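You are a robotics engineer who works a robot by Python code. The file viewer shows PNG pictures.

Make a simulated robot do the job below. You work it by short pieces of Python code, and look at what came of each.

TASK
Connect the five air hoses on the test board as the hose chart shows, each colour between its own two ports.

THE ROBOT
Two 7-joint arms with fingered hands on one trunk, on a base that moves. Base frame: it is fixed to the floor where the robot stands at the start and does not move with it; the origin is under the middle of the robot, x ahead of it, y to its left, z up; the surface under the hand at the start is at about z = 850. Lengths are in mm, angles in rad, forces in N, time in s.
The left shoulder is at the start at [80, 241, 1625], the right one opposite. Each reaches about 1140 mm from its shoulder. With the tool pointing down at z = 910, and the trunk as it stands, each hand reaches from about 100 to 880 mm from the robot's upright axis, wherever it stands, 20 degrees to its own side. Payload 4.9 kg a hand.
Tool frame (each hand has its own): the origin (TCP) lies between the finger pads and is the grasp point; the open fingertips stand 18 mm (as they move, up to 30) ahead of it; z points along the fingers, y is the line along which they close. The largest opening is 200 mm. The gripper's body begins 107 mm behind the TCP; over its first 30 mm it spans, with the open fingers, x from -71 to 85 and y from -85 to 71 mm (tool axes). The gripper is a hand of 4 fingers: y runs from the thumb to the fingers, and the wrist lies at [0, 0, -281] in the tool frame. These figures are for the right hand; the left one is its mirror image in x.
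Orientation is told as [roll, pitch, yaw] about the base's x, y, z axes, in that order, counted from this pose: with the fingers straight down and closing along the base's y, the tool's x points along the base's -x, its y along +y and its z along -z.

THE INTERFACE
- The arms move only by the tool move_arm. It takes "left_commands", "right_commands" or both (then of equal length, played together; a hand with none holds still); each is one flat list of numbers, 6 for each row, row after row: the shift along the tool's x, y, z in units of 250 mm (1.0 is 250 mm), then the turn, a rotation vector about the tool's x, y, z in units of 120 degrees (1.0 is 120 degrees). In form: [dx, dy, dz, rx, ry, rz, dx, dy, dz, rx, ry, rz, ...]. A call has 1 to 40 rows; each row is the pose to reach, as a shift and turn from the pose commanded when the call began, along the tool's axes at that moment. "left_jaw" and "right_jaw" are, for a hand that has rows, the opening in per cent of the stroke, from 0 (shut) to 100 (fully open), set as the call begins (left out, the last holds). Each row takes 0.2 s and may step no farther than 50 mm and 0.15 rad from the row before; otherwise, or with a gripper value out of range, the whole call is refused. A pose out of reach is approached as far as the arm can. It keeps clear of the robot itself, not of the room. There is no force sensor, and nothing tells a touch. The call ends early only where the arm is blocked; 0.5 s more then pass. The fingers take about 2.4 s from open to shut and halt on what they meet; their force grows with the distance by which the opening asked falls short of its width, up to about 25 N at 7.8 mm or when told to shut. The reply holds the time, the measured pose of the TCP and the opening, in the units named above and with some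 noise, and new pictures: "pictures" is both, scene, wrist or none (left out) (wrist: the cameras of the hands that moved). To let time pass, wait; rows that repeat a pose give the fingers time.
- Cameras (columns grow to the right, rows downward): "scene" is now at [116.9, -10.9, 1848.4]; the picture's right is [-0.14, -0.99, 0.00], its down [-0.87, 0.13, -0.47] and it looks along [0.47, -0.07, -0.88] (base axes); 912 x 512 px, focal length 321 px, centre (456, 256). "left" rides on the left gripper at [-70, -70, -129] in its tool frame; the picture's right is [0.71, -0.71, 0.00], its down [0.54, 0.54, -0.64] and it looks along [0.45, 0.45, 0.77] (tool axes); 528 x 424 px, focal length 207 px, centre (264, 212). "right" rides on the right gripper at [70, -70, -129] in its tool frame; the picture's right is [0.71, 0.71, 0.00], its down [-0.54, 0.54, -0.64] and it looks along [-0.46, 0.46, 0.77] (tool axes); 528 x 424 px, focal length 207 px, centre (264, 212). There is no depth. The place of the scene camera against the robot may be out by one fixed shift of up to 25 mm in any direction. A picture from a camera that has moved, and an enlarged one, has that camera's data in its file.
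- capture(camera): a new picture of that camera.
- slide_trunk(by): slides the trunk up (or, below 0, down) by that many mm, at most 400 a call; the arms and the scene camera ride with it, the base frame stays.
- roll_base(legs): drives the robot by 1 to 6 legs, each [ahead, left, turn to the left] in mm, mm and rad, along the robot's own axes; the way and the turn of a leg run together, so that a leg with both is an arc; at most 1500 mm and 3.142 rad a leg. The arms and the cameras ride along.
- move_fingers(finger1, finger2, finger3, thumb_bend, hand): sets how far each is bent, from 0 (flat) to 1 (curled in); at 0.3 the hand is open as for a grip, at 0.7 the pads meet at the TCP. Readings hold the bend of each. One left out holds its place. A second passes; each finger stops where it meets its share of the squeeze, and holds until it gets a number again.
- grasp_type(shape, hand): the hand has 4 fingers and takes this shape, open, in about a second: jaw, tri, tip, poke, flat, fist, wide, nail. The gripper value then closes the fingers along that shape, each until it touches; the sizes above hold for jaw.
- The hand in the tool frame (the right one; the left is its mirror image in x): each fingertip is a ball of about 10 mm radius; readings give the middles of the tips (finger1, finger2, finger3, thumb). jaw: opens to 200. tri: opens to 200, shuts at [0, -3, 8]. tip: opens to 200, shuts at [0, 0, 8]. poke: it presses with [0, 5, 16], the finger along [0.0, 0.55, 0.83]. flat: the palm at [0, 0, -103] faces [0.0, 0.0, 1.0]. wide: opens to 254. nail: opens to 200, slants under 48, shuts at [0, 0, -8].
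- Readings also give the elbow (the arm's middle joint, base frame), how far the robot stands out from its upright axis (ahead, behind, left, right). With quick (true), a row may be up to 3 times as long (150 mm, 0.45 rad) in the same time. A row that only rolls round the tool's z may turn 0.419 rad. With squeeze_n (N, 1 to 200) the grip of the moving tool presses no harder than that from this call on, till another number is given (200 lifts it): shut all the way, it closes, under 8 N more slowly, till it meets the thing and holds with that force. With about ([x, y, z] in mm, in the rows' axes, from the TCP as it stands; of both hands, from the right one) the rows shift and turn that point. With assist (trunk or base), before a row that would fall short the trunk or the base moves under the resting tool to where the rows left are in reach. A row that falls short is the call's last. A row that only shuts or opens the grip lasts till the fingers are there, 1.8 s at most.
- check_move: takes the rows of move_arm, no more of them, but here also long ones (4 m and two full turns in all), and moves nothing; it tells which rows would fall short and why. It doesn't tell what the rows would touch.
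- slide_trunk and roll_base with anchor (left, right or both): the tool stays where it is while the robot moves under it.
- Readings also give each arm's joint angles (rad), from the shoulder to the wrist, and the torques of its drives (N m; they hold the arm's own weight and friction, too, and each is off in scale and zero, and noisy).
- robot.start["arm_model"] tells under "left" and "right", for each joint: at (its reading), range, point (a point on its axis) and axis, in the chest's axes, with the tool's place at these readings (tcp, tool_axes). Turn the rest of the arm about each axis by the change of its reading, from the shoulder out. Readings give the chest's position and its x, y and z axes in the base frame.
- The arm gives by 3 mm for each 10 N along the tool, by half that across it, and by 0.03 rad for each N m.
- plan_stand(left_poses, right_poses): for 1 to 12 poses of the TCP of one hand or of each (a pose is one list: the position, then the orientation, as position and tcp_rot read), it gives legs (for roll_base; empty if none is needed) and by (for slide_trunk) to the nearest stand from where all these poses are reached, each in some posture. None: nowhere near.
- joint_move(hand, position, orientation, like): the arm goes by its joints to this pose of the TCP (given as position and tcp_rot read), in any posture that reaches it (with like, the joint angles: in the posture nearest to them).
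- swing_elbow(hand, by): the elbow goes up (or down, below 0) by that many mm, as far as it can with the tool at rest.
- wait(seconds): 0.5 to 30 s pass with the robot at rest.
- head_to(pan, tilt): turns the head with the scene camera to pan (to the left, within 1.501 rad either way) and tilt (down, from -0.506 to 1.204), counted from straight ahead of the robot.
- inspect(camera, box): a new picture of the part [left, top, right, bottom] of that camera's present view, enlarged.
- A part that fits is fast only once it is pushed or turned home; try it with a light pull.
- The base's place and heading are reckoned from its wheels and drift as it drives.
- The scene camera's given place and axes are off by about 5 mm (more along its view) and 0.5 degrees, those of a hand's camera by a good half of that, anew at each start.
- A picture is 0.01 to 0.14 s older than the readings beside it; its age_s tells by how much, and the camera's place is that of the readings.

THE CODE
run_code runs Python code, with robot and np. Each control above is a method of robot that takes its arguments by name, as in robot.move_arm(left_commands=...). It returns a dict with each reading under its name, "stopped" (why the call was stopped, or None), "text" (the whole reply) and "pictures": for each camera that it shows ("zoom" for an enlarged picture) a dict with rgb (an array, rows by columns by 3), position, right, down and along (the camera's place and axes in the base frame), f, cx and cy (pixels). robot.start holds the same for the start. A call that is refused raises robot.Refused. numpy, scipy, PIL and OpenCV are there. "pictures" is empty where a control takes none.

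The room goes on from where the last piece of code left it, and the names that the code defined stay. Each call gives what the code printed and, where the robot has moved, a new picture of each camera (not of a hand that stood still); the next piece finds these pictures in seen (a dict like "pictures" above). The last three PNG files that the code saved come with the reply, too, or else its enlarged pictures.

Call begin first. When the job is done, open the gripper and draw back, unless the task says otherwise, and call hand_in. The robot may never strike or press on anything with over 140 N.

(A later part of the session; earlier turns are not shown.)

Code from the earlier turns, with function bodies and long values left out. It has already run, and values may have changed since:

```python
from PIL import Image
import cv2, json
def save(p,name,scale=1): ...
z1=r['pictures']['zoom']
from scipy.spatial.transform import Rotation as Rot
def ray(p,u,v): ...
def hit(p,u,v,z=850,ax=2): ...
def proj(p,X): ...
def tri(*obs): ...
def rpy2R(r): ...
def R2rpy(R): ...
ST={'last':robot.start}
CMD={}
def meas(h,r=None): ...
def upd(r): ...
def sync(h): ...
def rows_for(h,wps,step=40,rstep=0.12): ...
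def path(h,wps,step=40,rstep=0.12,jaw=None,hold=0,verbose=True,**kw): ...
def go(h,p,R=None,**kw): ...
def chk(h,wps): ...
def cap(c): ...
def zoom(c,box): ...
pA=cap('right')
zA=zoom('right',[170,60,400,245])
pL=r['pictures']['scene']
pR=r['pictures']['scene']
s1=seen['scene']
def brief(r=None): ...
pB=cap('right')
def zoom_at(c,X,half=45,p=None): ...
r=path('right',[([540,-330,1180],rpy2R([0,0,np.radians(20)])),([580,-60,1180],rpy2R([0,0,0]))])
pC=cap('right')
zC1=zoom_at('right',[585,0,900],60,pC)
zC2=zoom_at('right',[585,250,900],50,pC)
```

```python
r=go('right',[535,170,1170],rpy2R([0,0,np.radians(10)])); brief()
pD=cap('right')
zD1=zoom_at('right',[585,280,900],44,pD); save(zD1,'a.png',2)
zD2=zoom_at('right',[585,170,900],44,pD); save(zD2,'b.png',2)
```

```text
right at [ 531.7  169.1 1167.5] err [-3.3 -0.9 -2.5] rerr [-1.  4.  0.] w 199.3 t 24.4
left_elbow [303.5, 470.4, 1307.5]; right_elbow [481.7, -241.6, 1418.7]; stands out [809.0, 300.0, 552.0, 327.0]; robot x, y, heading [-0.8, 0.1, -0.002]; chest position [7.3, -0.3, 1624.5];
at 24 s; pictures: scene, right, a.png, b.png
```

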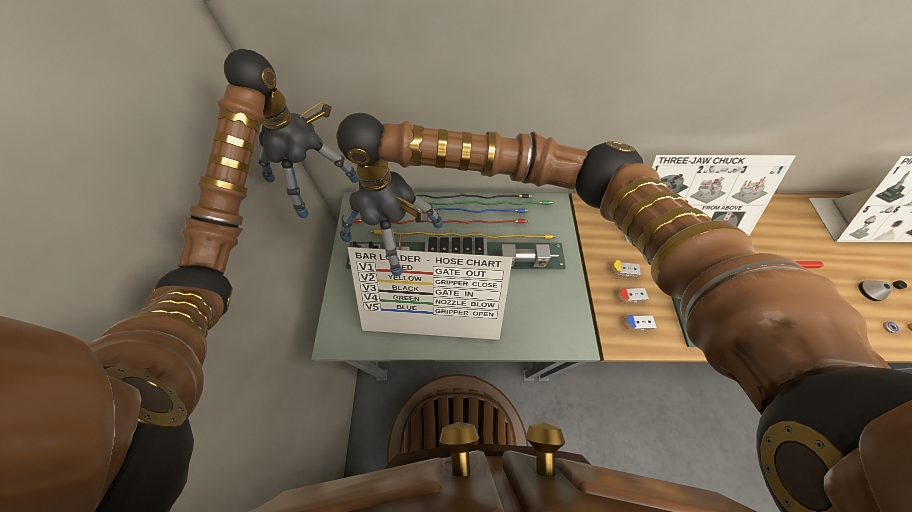

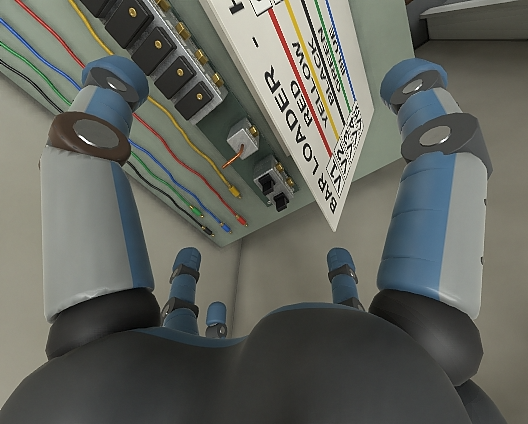

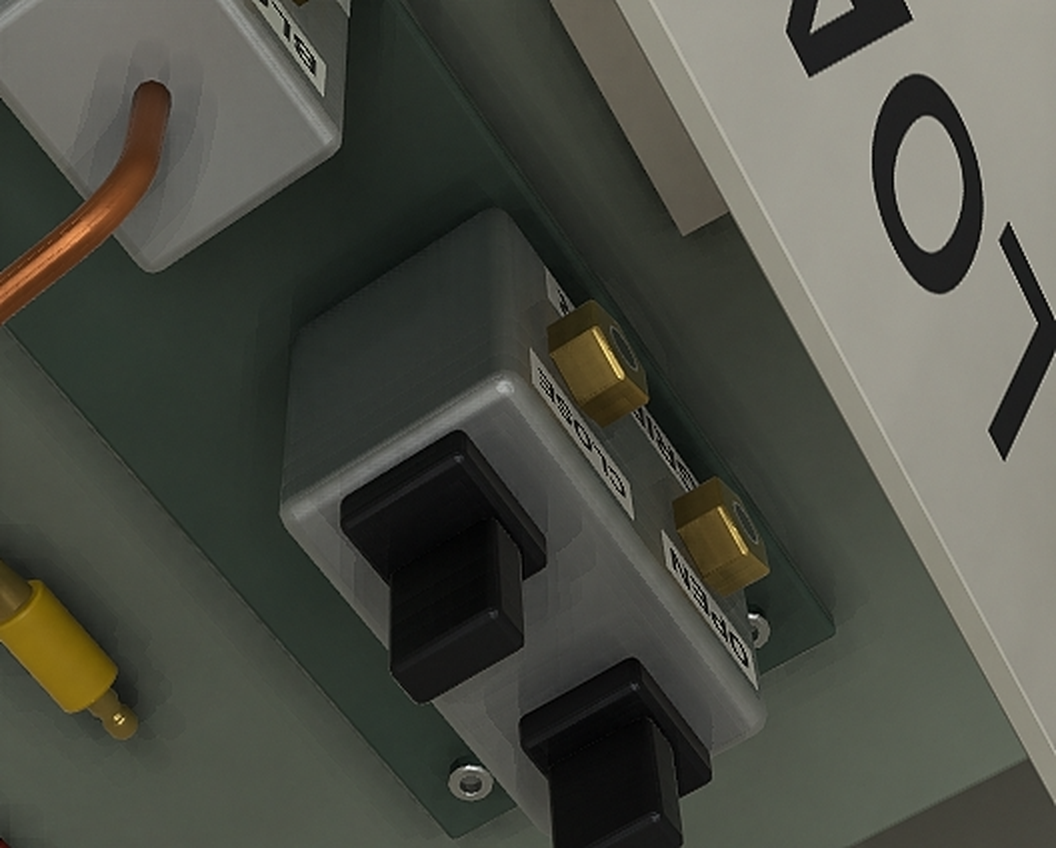

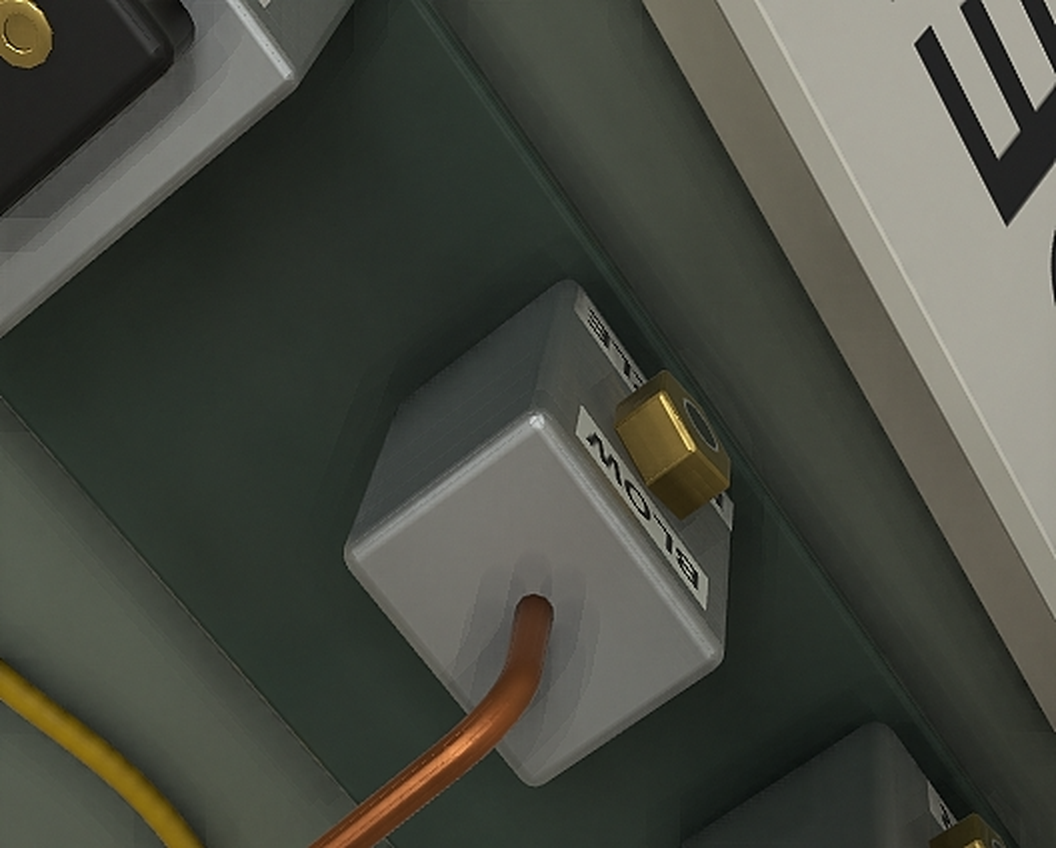

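```python
def T(name,*obs):
    X,e=tri(*obs); print(name,X,e); return X
T('CLOSE',(zD1,312,174),(zC2,335.5,221))
T('OPEN',(zD1,372.5,260.5),(zC2,378,270))
T('BLOW',(zD2,351,212),(zC2,235,104))
T('noz top corner',(zD2,268.5,210),(zC2,197.5,128.5))
T('grip top corner',(zD1,252,192),(zC2,306.5,249))
T('screw BL',(zD1,235.5,391),(zC2,238.5,346))
T('yel tip',(zD1,60,360.5),(zC2,104.5,342))
T('V1 button',(zD2,12,16),(zC2,60,65.5),(zC1,383,399))
T('card TL',(pD,333,232),(z1,159,253),(s1,348,247))
T('card TR',(pC,297,4),(z1,608,223),(s1,512,256))
T('foot RL',(zD1,342,118),(zC2,330,158))
T('foot RR',(pA,331.5,191),(pB,180.5,176.5),(pC,258,46))
T('card BR',(pB,236,235),(z1,604,446),(s1,500,339))
T('strut R',(zA,421,350),(pB,155.5,199),(pC,291,81))
T('screw FR',(zA,144.5,189),(pB,245,74.5))
T('screw BR',(zA,89,248.5),(pB,210,18.5))
for z in [890,895,900]:
    print(z,'IN',hit(zA,235.5,257,z),'OUT',hit(zA,324,341,z),'V5',hit(zC1,204,62.5,z),'V5a',hit(zA,385,395,z))
```

```text
CLOSE [562.8  276.45 902.28] [0.3, 0.3]
OPEN [562.71 318.08 904.41] [0.5, 0.5]
BLOW [562.32 185.53 900.14] [0.0, 0.0]
noz top corner [576.45 164.79 926.06] [0.1, 0.1]
grip top corner [577.7  259.73 924.77] [0.1, 0.1]
screw BL [655.63 368.31 858.31] [0.1, 0.1]
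yel tip [710.03 311.3  856.62] [0.1, 0.1]
V1 button [593.87  85.94 947.54] [0.1, 0.0, 0.0]
card TL [ 506.92  277.59 1120.29] [5.3, 2.6, 2.7]
card TR [ 478.97 -137.8  1118.02] [9.7, 5.4, 4.6]
foot RL [551.41 286.99 851.81] [0.1, 0.1]
foot RR [ 522.64 -131.25  848.25] [1.2, 0.8, 0.6]
card BR [ 330.68 -129.09  856.76] [10.8, 4.6, 6.5]
strut R [517.71 -52.95 856.81] [0.4, 1.2, 1.5]
screw FR [ 583.11 -343.44  859.36] [0.2, 0.2]
screw BR [ 653.18 -344.02  859.25] [0.3, 0.3]
890 IN [ 563.37 -266.84  890.  ] OUT [ 565.44 -154.09  890.  ] V5 [563.22 -60.63 890.  ] V5a [564.36 -59.6  890.  ]
895 IN [ 561.58 -268.96  895.  ] OUT [ 563.61 -157.99  895.  ] V5 [562.57 -61.48 895.  ] V5a [562.55 -64.99 895.  ]
900 IN [ 559.78 -271.08  900.  ] OUT [ 561.79 -161.89  900.  ] V5 [561.92 -62.34 900.  ] V5a [560.75 -70.38 900.  ]
at 24 s; pictures: none, as the robot has not moved
```

```python
for v in [255,290,335]: print('column front',hit(pB,241,v,-60,1),hit(pB,241,v,0,1))
r=path('right',[([560,-100,1180],rpy2R([0,0,0])),([560,-300,1170],rpy2R([0,0,0])),([520,-310,1100],rpy2R([0,0,0]))]); brief()
def tips(h='right',r=None):
    r=r or ST['last']; print(r[h+'_shape'],r[h+'_gripper_width'],r[h+'_bend'],r[h+'_fingertips'])
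ims=[]
def snap(h='right'):
    p=cap('scene'); X=meas(h)[0]+[0,0,80]
    z=zoom_at('scene',X,110,p); w=cap(h)
    a=np.asarray(z['rgb'])[44:468,200:712]
    ims.append(np.hstack([a,np.asarray(w['rgb'])]))
for sh in ['tip','nail','tri']:
    upd(robot.grasp_type(shape=sh,hand='right')); tips()
    go('right',CMD['right'][0],None,jaw=8,hold=10,verbose=False); tips(); snap()
Image.fromarray(np.vstack(ims).astype(np.uint8)).save('a.png')
```

```text
column front [246.96 -60.   831.8 ] [182.3    0.   763.03]
column front [233.49 -60.   933.59] [166.36   0.   883.46]
column front [ 220.25  -60.   1033.59] [ 150.71    0.   1001.75]
right at [ 518.5 -311.  1100.6] err [-1.5 -1.   0.6] rerr [7. 2. 6.] w 199.3 t 28.2
left_elbow [303.5, 469.5, 1304.6]; right_elbow [222.3, -606.5, 1407.1]; stands out [809.0, 300.0, 551.0, 697.0]; robot x, y, heading [-0.8, 0.1, -0.002]; chest position [6.2, -0.8, 1625.2]; 
tip 200.1 [0.0, 0.3, 0.0, 0.3] [[143.1, -0.1, -13.3], [0.0, 109.9, 7.9], [-143.0, -0.7, -11.1], [0.2, -110.4, 8.0]]
tip 16.2 [0.0, 0.67, 0.0, 0.67] [[144.7, 0.1, -12.5], [0.3, 17.1, 7.8], [-145.7, -0.1, -13.0], [-0.1, -18.2, 8.2]]
nail 190.5 [0.0, 0.31, 0.0, 0.32] [[144.7, 0.1, -12.5], [0.4, 106.8, 8.7], [-145.7, -0.1, -13.0], [0.1, -108.8, 9.0]]
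nail 15.8 [0.0, 0.72, 0.0, 0.62] [[144.9, -0.1, -12.0], [0.1, 18.6, -7.3], [-145.7, -0.1, -13.0], [0.3, -17.5, -8.3]]
tri 194.2 [0.28, 0.31, 0.3, 0.32] [[112.6, -0.2, 8.5], [-0.2, 108.5, 8.3], [-109.7, 0.5, 7.7], [-0.1, -108.2, 8.9]]
tri 16.4 [0.67, 0.67, 0.67, 0.67] [[18.3, 0.2, 8.0], [0.1, 17.5, 8.4], [-17.1, 0.0, 8.4], [0.1, -18.1, 7.9]]
at 48 s; pictures: scene, right, a.png
```

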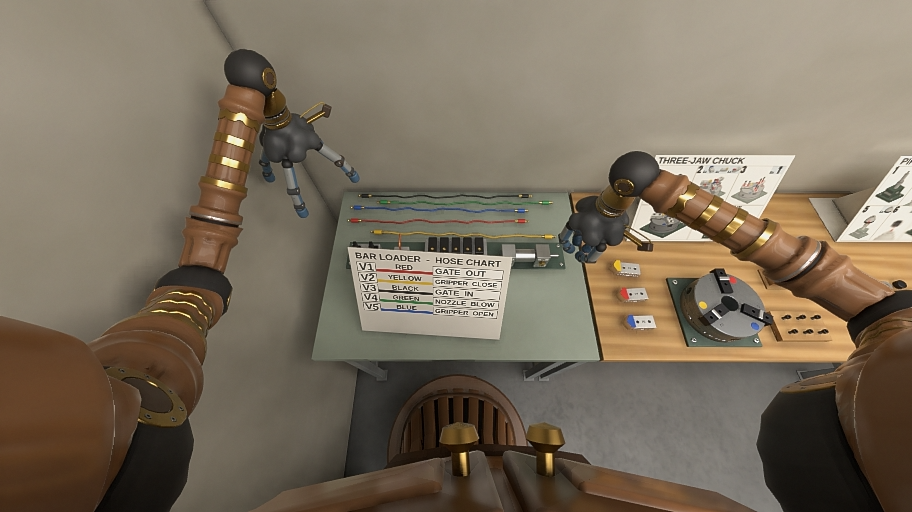

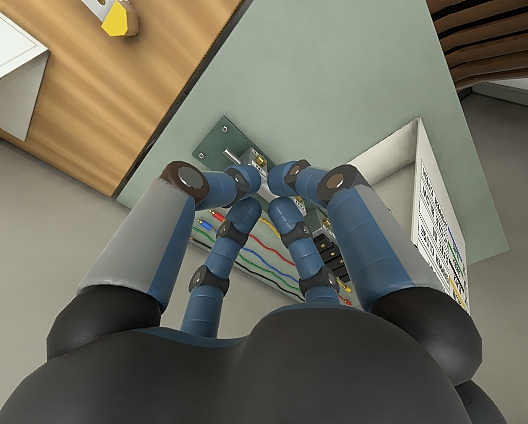

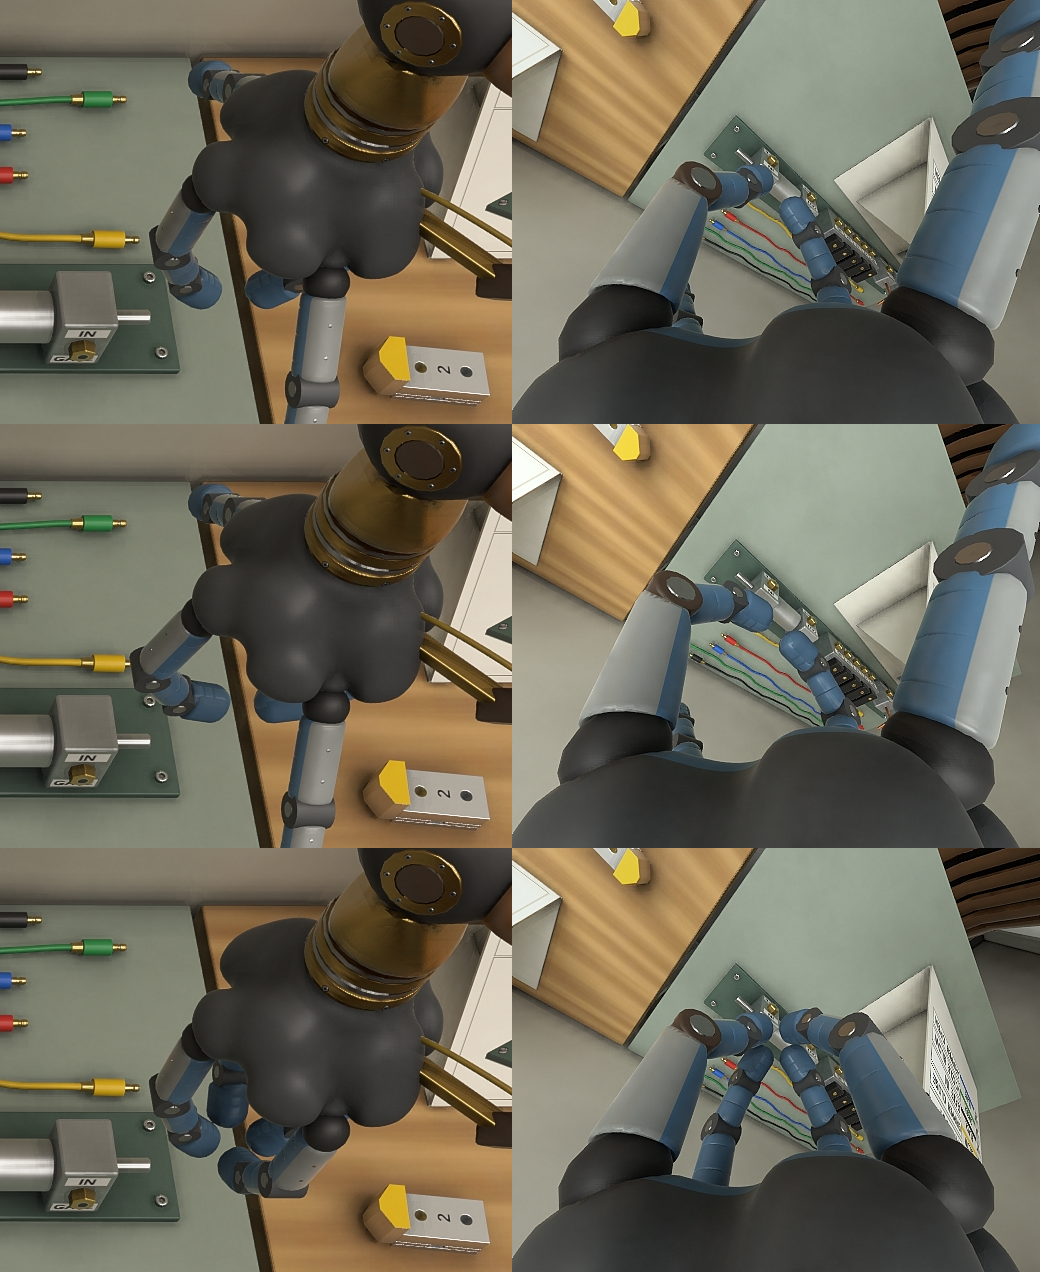

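```python
ims=[]
upd(robot.grasp_type(shape='tip',hand='right')); tips()
for b in [0.6,0.8,0.9,1.0]:
    r=upd(robot.move_fingers(finger1=b,finger3=b,hand='right')); tips()
upd(robot.wait(seconds=1)); tips()
r=upd(robot.move_fingers(finger2=0.66,thumb_bend=0.66,hand='right')); upd(robot.wait(seconds=1)); tips(); snap()
for sh in ['poke','fist']:
    upd(robot.grasp_type(shape=sh,hand='right')); upd(robot.wait(seconds=1)); tips(); snap()
Image.fromarray(np.vstack(ims).astype(np.uint8)).save('a.png')
```

```text
tip 191.8 [0.11, 0.31, 0.0, 0.32] [[136.8, 0.1, -6.1], [0.2, 107.1, 8.5], [-142.0, 0.1, -8.7], [0.3, -108.6, 9.1]]
fingers 133.1 [0.33, 0.3, 0.32, 0.3] [[98.9, 0.3, 15.3], [0.1, 108.6, 8.0], [-103.9, 0.6, 11.4], [0.2, -109.4, 7.5]]
fingers 104.9 [0.53, 0.3, 0.53, 0.32] [[44.9, -0.1, 19.8], [0.1, 108.6, 8.0], [-46.3, -0.8, 16.6], [-0.1, -110.9, 8.4]]
fingers 94.8 [0.71, 0.3, 0.73, 0.33] [[7.0, 0.3, 6.2], [0.1, 108.6, 8.0], [-6.9, 0.0, 0.5], [-0.1, -110.4, 8.4]]
fingers 94.8 [0.71, 0.3, 0.74, 0.33] [[8.0, 0.0, 6.2], [0.1, 108.6, 8.0], [-4.6, 0.5, -1.2], [-0.1, -110.4, 8.4]]
fingers 94.8 [0.71, 0.3, 0.74, 0.33] [[8.0, 0.0, 6.2], [0.1, 108.6, 8.0], [-4.6, 0.5, -1.2], [-0.1, -110.4, 8.4]]
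fingers 6.1 [0.71, 0.63, 0.74, 0.66] [[8.0, 0.0, 6.2], [-0.2, 25.2, 9.7], [-4.6, 0.5, -1.2], [1.0, -20.1, 7.7]]
poke 0.0 [0.75, 0.75, 0.75, 0.81] [[35.3, -0.9, -38.1], [0.3, 34.0, -39.4], [-33.7, -0.3, -38.5], [-0.1, 0.8, 7.8]]
fist 0.0 [1.0, 0.94, 0.99, 1.0] [[-14.1, 2.7, -95.8], [10.8, -22.8, -41.8], [16.4, -2.4, -56.6], [0.3, 2.0, -87.9]]
at 62 s; pictures: scene, right, a.png
```

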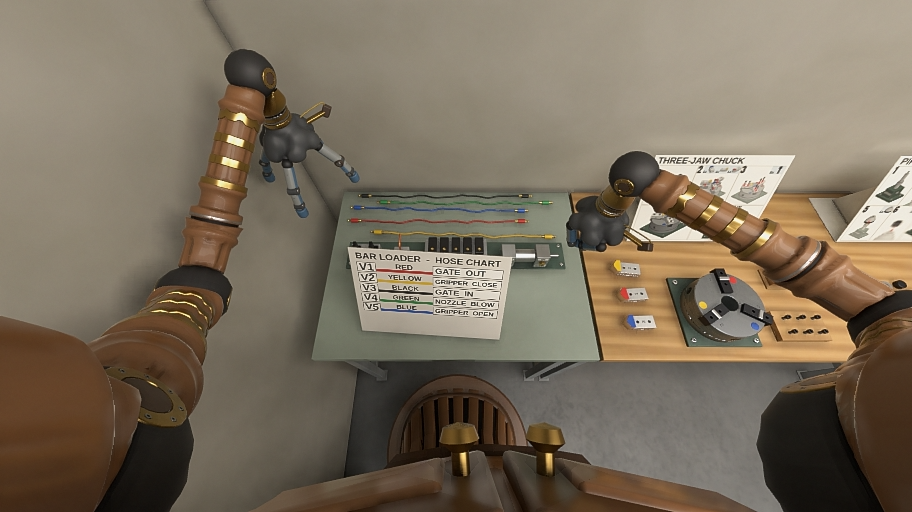

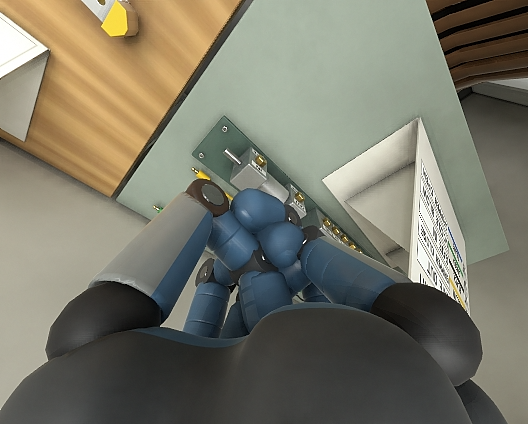

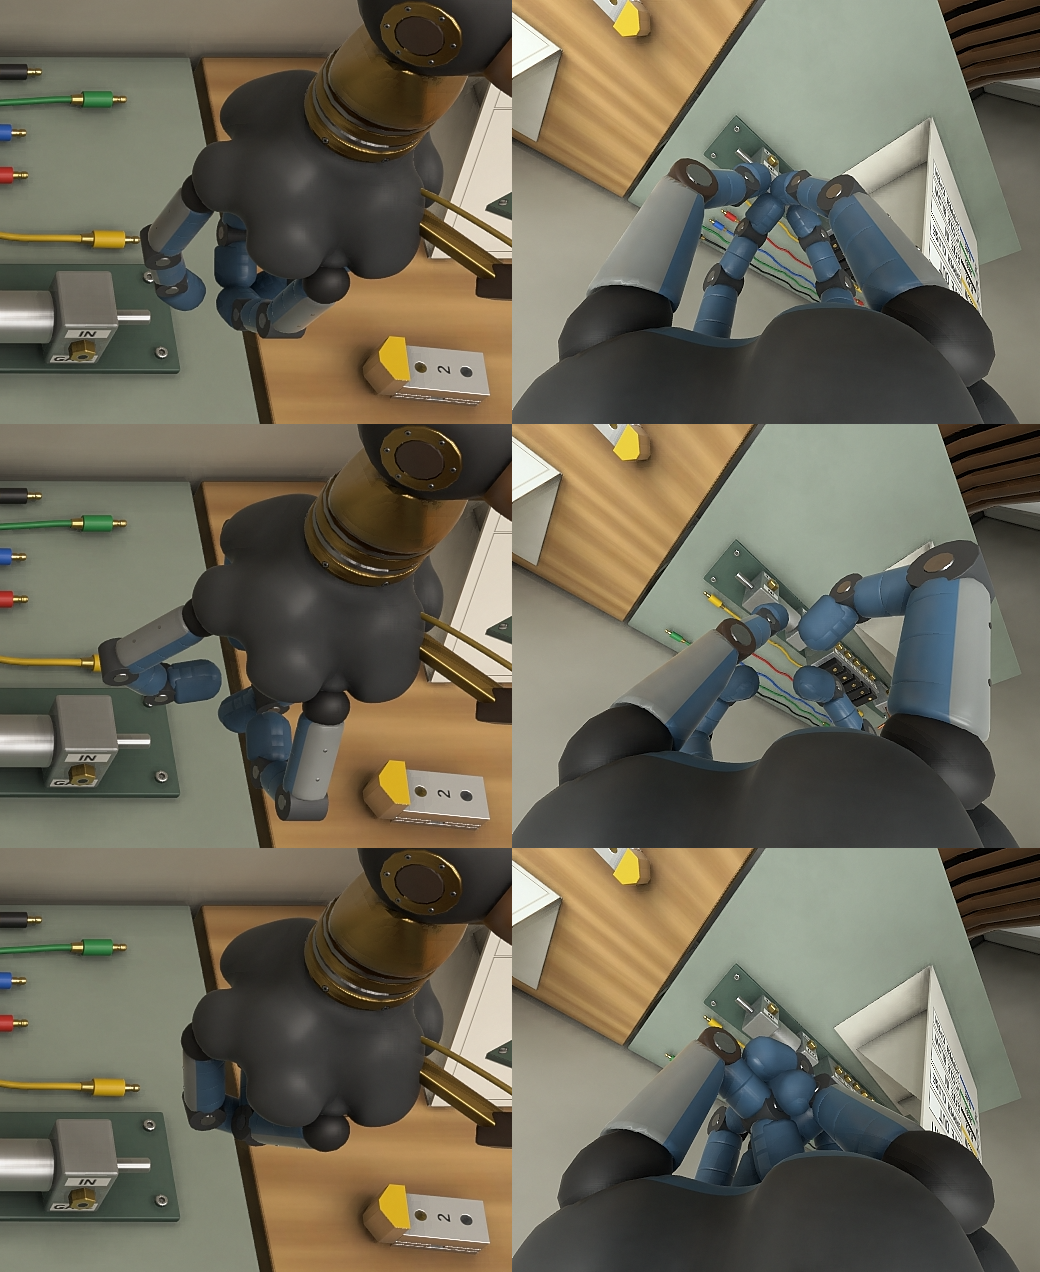

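```python
ims=[]
def fing(h,n=1,show=True,**k):
    r=upd(robot.move_fingers(hand=h,**k))
    if n>1: r=upd(robot.wait(seconds=n-1))
    if show: tips(h)
    return r
upd(robot.grasp_type(shape='jaw',hand='right')); upd(robot.wait(seconds=2)); tips()
fing('right',3,finger1=1.0)
fing('right',3,finger3=1.0); snap()
fing('right',3,finger2=0.62,thumb_bend=0.62)
fing('right',2,finger2=0.65,thumb_bend=0.65)
fing('right',2,finger2=0.67,thumb_bend=0.67); snap()
fing('right',2,finger2=0.75,thumb_bend=0.75); snap()
Image.fromarray(np.vstack(ims).astype(np.uint8)).save('a.png')
```

```text
jaw 198.6 [0.3, 0.3, 0.3, 0.29] [[109.2, 0.8, 8.1], [-0.2, 110.6, 7.8], [-108.9, 0.2, 7.6], [0.6, -109.9, 8.2]]
fingers 101.6 [0.87, 0.3, 0.3, 0.33] [[-13.9, -0.2, -29.1], [-0.2, 110.6, 7.8], [-108.9, 0.2, 7.6], [0.6, -109.9, 8.2]]
fingers 116.9 [1.0, 0.3, 0.86, 0.33] [[-27.1, 0.1, -60.4], [-0.2, 110.6, 7.8], [12.5, -0.1, -28.4], [0.6, -109.9, 8.2]]
fingers 59.3 [1.0, 0.62, 0.88, 0.63] [[-27.1, 0.1, -60.4], [-0.5, 30.2, 9.3], [15.5, 0.3, -30.3], [-0.2, -24.3, 5.0]]
fingers 57.4 [1.0, 0.65, 0.88, 0.66] [[-27.1, 0.1, -60.4], [-0.2, 23.4, 7.0], [15.5, 0.3, -30.3], [-0.1, -17.9, 5.0]]
fingers 56.3 [1.0, 0.67, 0.88, 0.68] [[-27.1, 0.1, -60.4], [0.0, 18.3, 8.3], [15.5, 0.3, -30.3], [-0.6, -12.9, 5.8]]
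fingers 53.0 [1.0, 0.7, 0.88, 0.72] [[-27.1, 0.1, -60.4], [-0.2, 10.5, 6.9], [15.5, 0.3, -30.3], [0.0, -1.6, 1.8]]
at 81 s; pictures: scene, right, a.png
```

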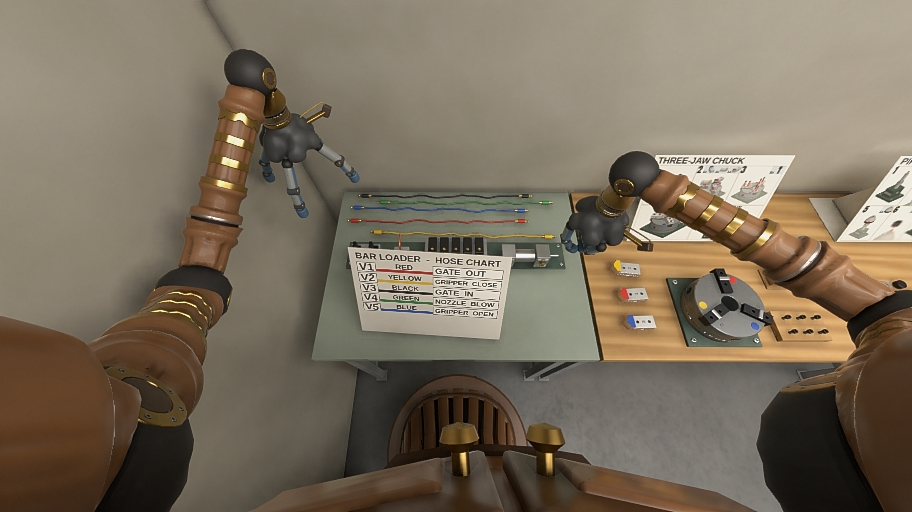

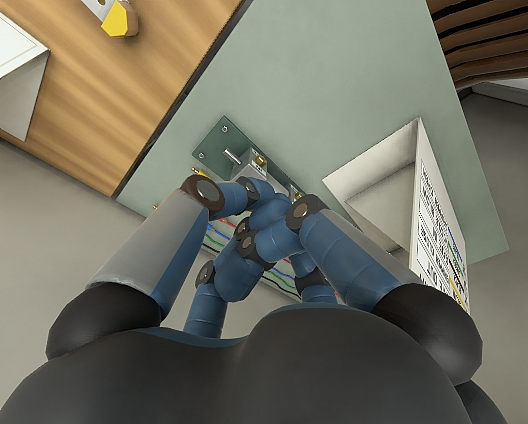

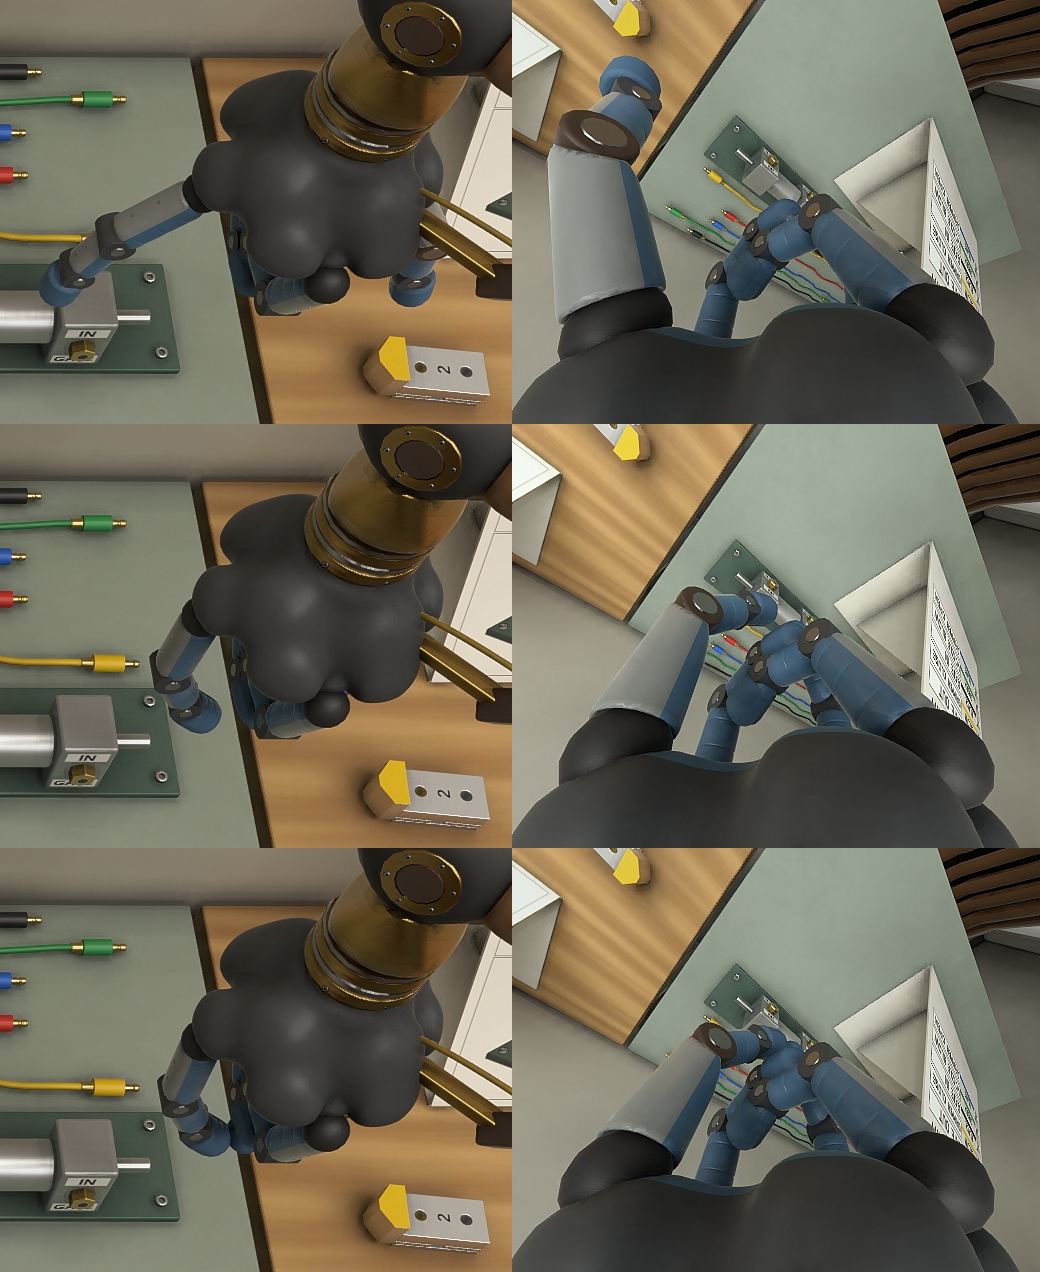

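```python
fing('right',2,finger2=0.3,thumb_bend=0.3,show=False)
fing('right',3,finger3=0.3,show=False)
fing('right',3,finger1=0.3)
upd(robot.grasp_type(shape='tip',hand='right'))
r=path('right',[([530,-300,1170],rpy2R([0,0,0])),([530,-90,1170],None)],jaw=0,hold=5); tips(); brief()
r=go('right',[520,-90,1122]); 
pE=cap('right'); save(pE,'a.png',2)
zs0=zoom('scene',[330,215,570,350]); save(zs0,'b.png')
```

```text
fingers 119.9 [0.43, 0.3, 0.3, 0.31] [[75.2, 0.7, 13.5], [0.1, 109.9, 7.8], [-110.0, 0.1, 7.8], [-0.4, -112.5, 7.7]]
right at [ 531.1  -90.2 1168.8] err [ 1.1 -0.2 -1.2] rerr [2. 6. 3.] w 134.3 t 93.6
tip 134.3 [0.0, 0.44, 0.0, 0.42] [[146.5, 0.1, -13.3], [0.1, 73.2, 8.9], [-145.7, -0.2, -13.2], [-0.3, -77.6, 7.7]]
left_elbow [303.8, 470.4, 1308.5]; right_elbow [388.9, -479.0, 1403.7]; stands out [809.0, 300.0, 552.0, 561.0]; robot x, y, heading [-0.8, 0.1, -0.002]; chest position [7.8, 0.1, 1624.6]; 
right at [ 519.1  -91.  1121.5] err [-0.9 -1.  -0.5] rerr [-0.  6.  3.] w 88.7 t 95.0
at 97 s; pictures: scene, right, a.png, b.png
```

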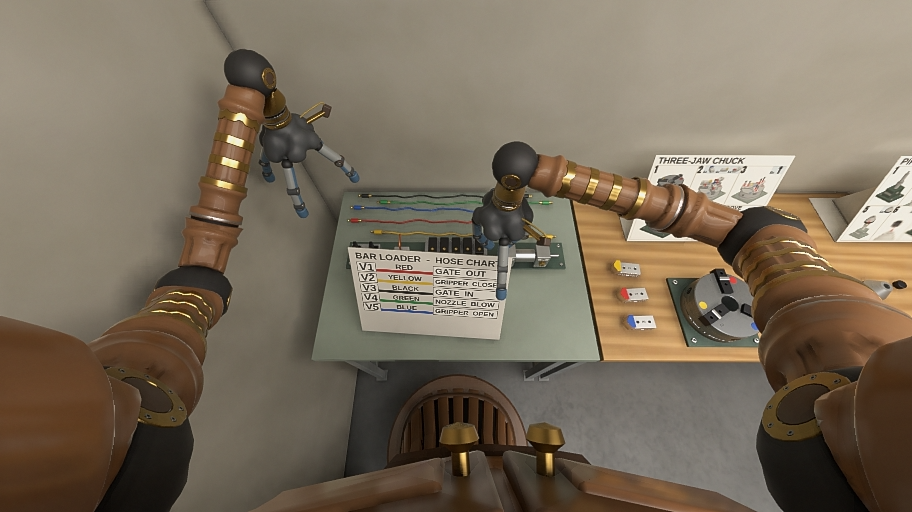

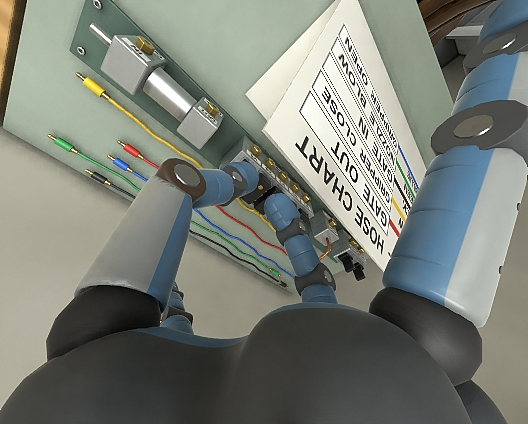

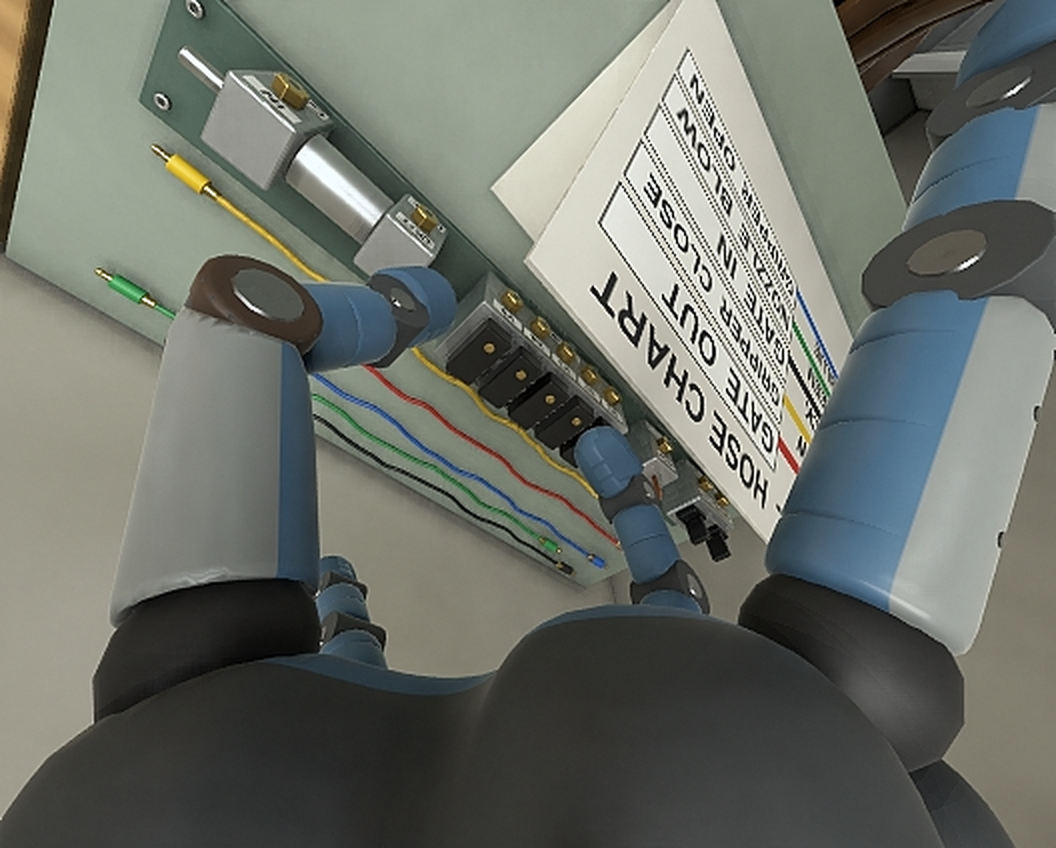

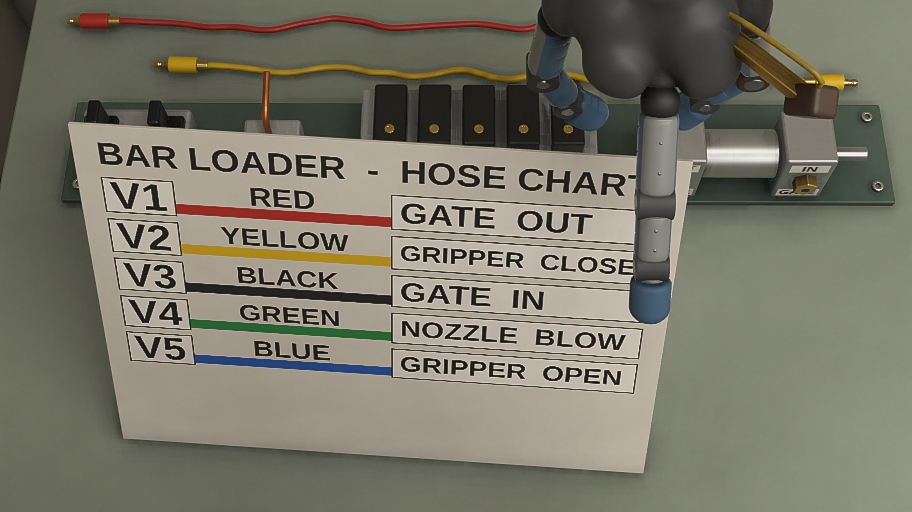

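```python
T('card TR',(pC,297,4),(pE,263,131))
upd(robot.wait(seconds=1)); tips()
def gray(p): return cv2.cvtColor(np.asarray(p['rgb']).astype(np.uint8),cv2.COLOR_RGB2GRAY).astype(np.float32)
def shift(a,b,box):
    x0,y0,x1,y1=box; A=a[y0:y1,x0:x1];B=b[y0:y1,x0:x1]
    w=cv2.createHanningWindow((x1-x0,y1-y0),cv2.CV_32F)
    return np.array(cv2.phaseCorrelate(A.copy(),B.copy(),w)[0])
g0=gray(zoom('scene',[330,215,570,350]))
for x in [504,500,498,496,494,492,490,488]:
    r=go('right',[x,-90,1122],hold=2,verbose=False)
    g=gray(zoom('scene',[330,215,570,350]))
    sc=shift(g0,g,(100,135,500,260)); sb=shift(g0,g,(150,5,520,120))
    e=meas('right')[0]-CMD['right'][0]
    print(x,'err',e,'card',sc-sb,'tq',r['right_joint torques'],r['right_fingertips'][1],r['right_fingertips'][3])
    if e[0]>1.8 or abs((sc-sb)[1])>2.0: break
```

```text
card TR [ 482.19 -129.22 1116.5 ] [0.8, 0.8]
tip 0.0 [0.1, 0.71, 0.03, 0.7] [[138.1, 0.2, -7.3], [-0.8, 4.4, 7.8], [-138.6, 1.0, -5.9], [1.2, -8.0, 8.2]]
504 err [ 0.8 -2.4 -0.6] card [-0.49  0.45] tq [0.61, 22.42, 8.26, 11.24, 0.16, -0.01, -0.25] [-0.8, 4.4, 7.8] [1.2, -8.0, 8.2]
500 err [-0.1 -0.8 -1.4] card [-0.45  0.44] tq [0.75, 21.93, 8.98, 11.54, 0.39, 0.02, -0.27] [-0.8, 4.4, 7.8] [1.2, -8.0, 8.2]
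498 err [-0.4 -1.8 -0.6] card [-0.46  0.47] tq [-0.06, 21.33, 8.98, 10.79, 0.21, -0.05, -0.19] [-0.8, 4.4, 7.8] [1.2, -8.0, 8.2]
496 err [-0.7 -2.9 -2.1] card [-0.47  0.45] tq [0.69, 22.5, 8.88, 11.14, 0.26, -0.05, -0.11] [-0.8, 4.4, 7.8] [1.2, -8.0, 8.2]
494 err [ 0.3 -0.9  0. ] card [-0.53  0.78] tq [0.1, 20.52, 8.05, 10.97, 0.44, 0.02, -0.24] [-0.8, 4.4, 7.8] [0.5, -7.5, 7.8]
492 err [-1.7  0.4 -0.3] card [0.09 2.39] tq [0.02, 21.71, 8.1, 11.52, 0.25, -0.09, -0.18] [-0.8, 4.4, 7.8] [0.5, -7.5, 7.8]
at 104 s; pictures: scene, right, 117_zoom.png, 119_zoom.png, 121_zoom.png
```

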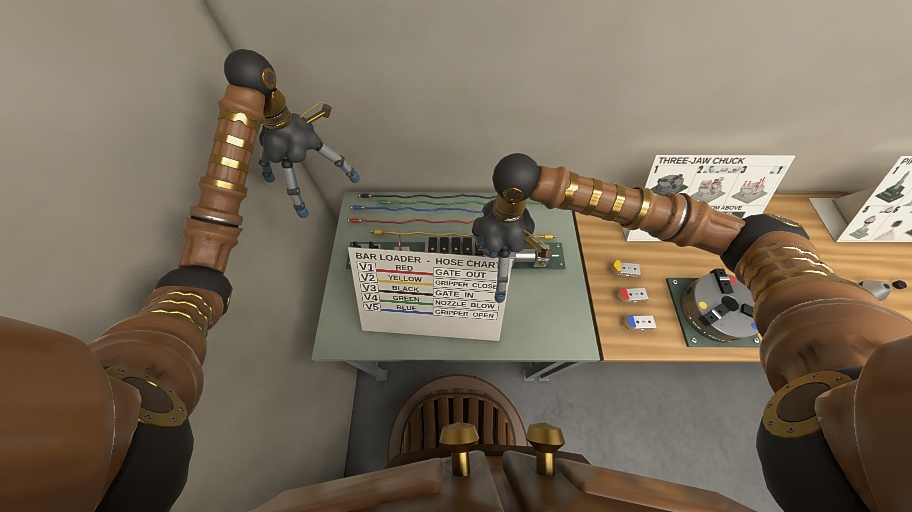

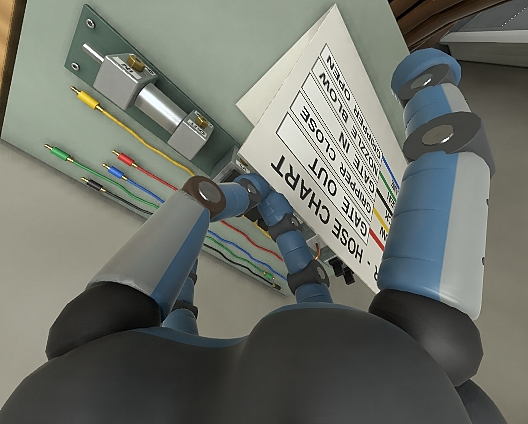

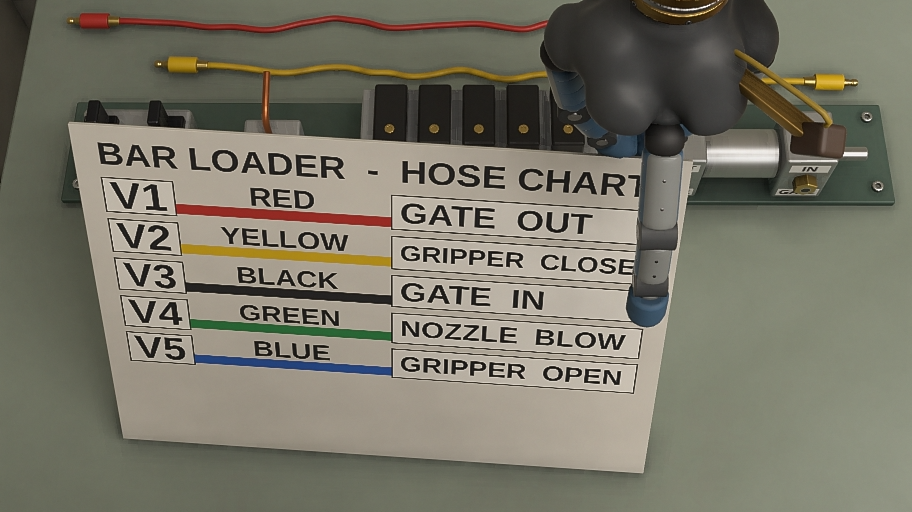

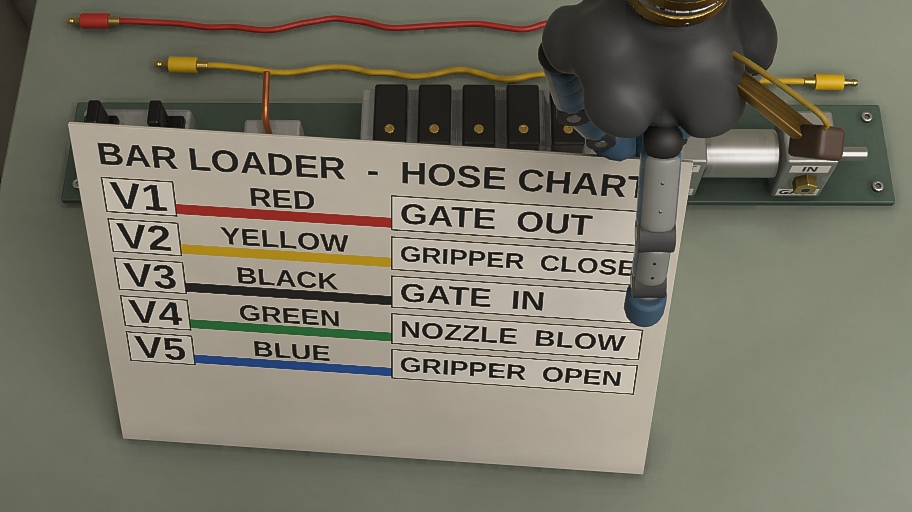

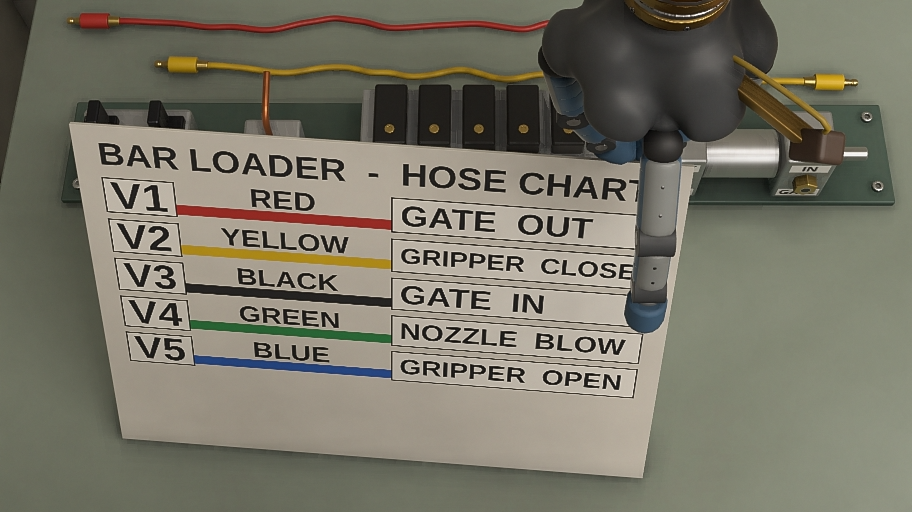

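```python
CARD0=dict(RL=np.array([551.4,287.0]),RR=np.array([522.6,-131.3]))
r=path('right',[([520,-90,1122],None),([530,-90,1175],None),([540,-230,1175],None)])
r=upd(robot.roll_base(legs=[[0,-80,0]])); print(r['text'])
sync('left'); sync('right')
```

```text
right at [ 539.1 -229.5 1172.8] err [-0.9  0.5 -2.2] rerr [2. 6. 3.] w 0.0 t 106.2
clock: 107.9
left_position: [689.7, 310.9, 1175.7]
left_tcp_rot: [0.005, 0.002, -0.002]
left_gripper_width: 200.1
left_shape: jaw
left_bend: [0.3, 0.3, 0.3, 0.3]
left_fingertips: [[-109.5, 0.0, 8.0], [-0.1, 110.1, 8.1], [110.2, 0.3, 8.2], [0.0, -110.1, 8.2]]
left_joint angles: [0.901, 0.733, -0.976, 1.653, 0.663, -2.019, 1.827]
left_joint torques: [0.11, 29.18, 10.49, 6.95, -0.24, -0.1, 0.19]
left_elbow: [305.1, 389.3, 1307.8]
right_position: [537.6, -312.5, 1173.8]
right_tcp_rot: [0.003, 0.006, 0.001]
right_gripper_width: 0.0
right_shape: tip
right_bend: [0.26, 0.71, 0.26, 0.7]
right_fingertips: [[114.6, 0.4, 5.9], [-0.8, 4.4, 7.8], [-114.4, 0.4, 6.6], [0.5, -7.5, 7.8]]
right_joint angles: [1.077, 1.126, -1.726, 2.143, 1.117, -1.686, -0.497]
right_joint torques: [-0.77, 23.33, 9.89, 9.34, 0.17, 0.03, -0.3]
right_elbow: [302.5, -654.1, 1426.0]
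trunk travel left (down, up): [-643.0, 197.0]
robot x, y, heading: [-1.0, -78.9, -0.004]
stands out: [809.0, 300.0, 548.0, 664.0]
chest position: [5.9, -83.7, 1624.8]
chest axes: [[1.0, -0.0018, -0.0041], [0.0018, 1.0, 0.0028], [0.0041, -0.0028, 1.0]]
head pan, tilt: [-0.002, 1.101]
at 108 s; pictures: scene, right, left
```

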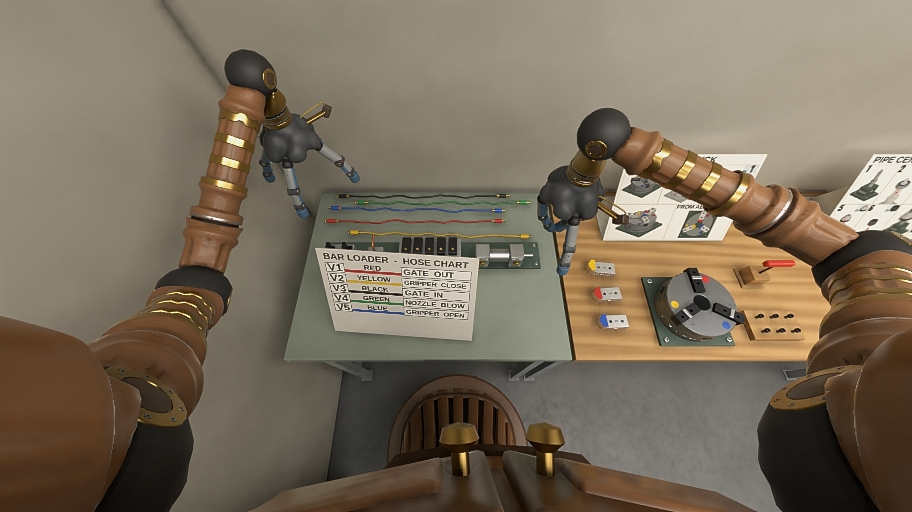

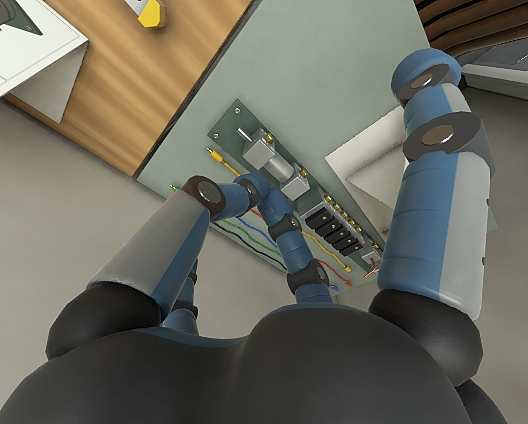

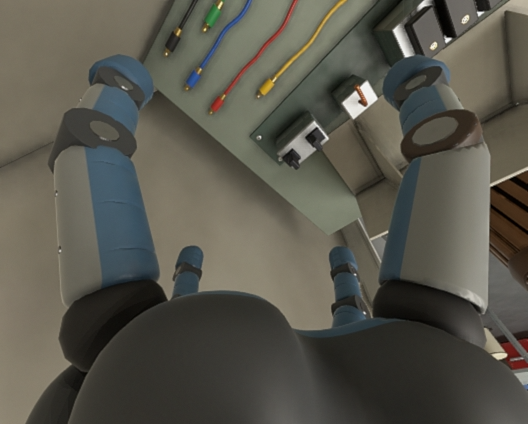

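```python
r=upd(robot.slide_trunk(by=180,anchor='both')); print(r['text']); sync('left'); sync('right')
AM=robot.start['arm_model']
def fk(h,q,chest=None):
    m=AM[h]; R=np.eye(3); t=np.zeros(3); pts=[]
    for i in range(7):
        p=np.array(m['point'][i]); a=np.array(m['axis'][i]); a=a/np.linalg.norm(a)
        pts.append(R@p+t)
        Ri=Rot.from_rotvec(a*(q[i]-m['at'][i])).as_matrix()
        t=t+R@(p-Ri@p); R=R@Ri
    tcp=R@np.array(m['tcp'])+t; TR=R@np.array(m['tool_axes']).T
    if chest is None: chest=(np.array(ST['last']['chest position']),np.array(ST['last']['chest axes']).T)
    c,A=chest
    return A@tcp+c,A@TR,np.array([A@p+c for p in pts])
for h in ['left','right']:
    p,R,pts=fk(h,r[h+'_joint angles']); print(h,p,meas(h)[0],pts[3],r[h+'_elbow'])
```

```text
clock: 111.3
left_position: [688.1, 314.1, 1174.0]
left_tcp_rot: [-0.001, 0.002, 0.001]
left_gripper_width: 200.1
left_shape: jaw
left_bend: [0.3, 0.3, 0.3, 0.3]
left_fingertips: [[-109.5, 0.0, 8.0], [-0.1, 110.1, 8.1], [110.2, 0.3, 8.2], [0.0, -110.1, 8.2]]
left_joint angles: [0.923, 0.599, -1.084, 1.393, 0.524, -1.684, 1.714]
left_joint torques: [-1.2, 26.72, 9.11, 8.88, -0.1, -0.24, 0.24]
left_elbow: [270.1, 352.2, 1447.8]
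right_position: [538.4, -309.4, 1174.0]
right_tcp_rot: [0.002, 0.004, 0.003]
right_gripper_width: 0.0
right_shape: tip
right_bend: [0.26, 0.71, 0.26, 0.7]
right_fingertips: [[114.6, 0.4, 5.9], [-0.8, 4.4, 7.8], [-114.4, 0.4, 6.6], [0.5, -7.5, 7.8]]
right_joint angles: [1.1, 0.972, -1.977, 1.885, 0.873, -1.435, -0.611]
right_joint torques: [0.28, 21.93, 7.28, 11.74, 0.13, -0.02, -0.31]
right_elbow: [275.3, -628.2, 1540.2]
trunk travel left (down, up): [-823.0, 17.0]
robot x, y, heading: [1.8, -81.2, 0.001]
stands out: [809.0, 300.0, 515.0, 632.0]
chest position: [7.0, -79.0, 1805.4]
chest axes: [[1.0, -0.0009, -0.004], [0.0009, 1.0, 0.0], [0.004, 0.0, 1.0]]
head pan, tilt: [-0.002, 1.101]
left [ 684.06  314.45 1178.32] [ 688.1  314.1 1174. ] [ 270.8   353.15 1447.48] [270.1, 352.2, 1447.8]
right [ 534.48 -310.18 1177.06] [ 538.4 -309.4 1174. ] [ 276.21 -624.2  1540.01] [275.3, -628.2, 1540.2]
at 111 s; pictures: scene, right, left
```

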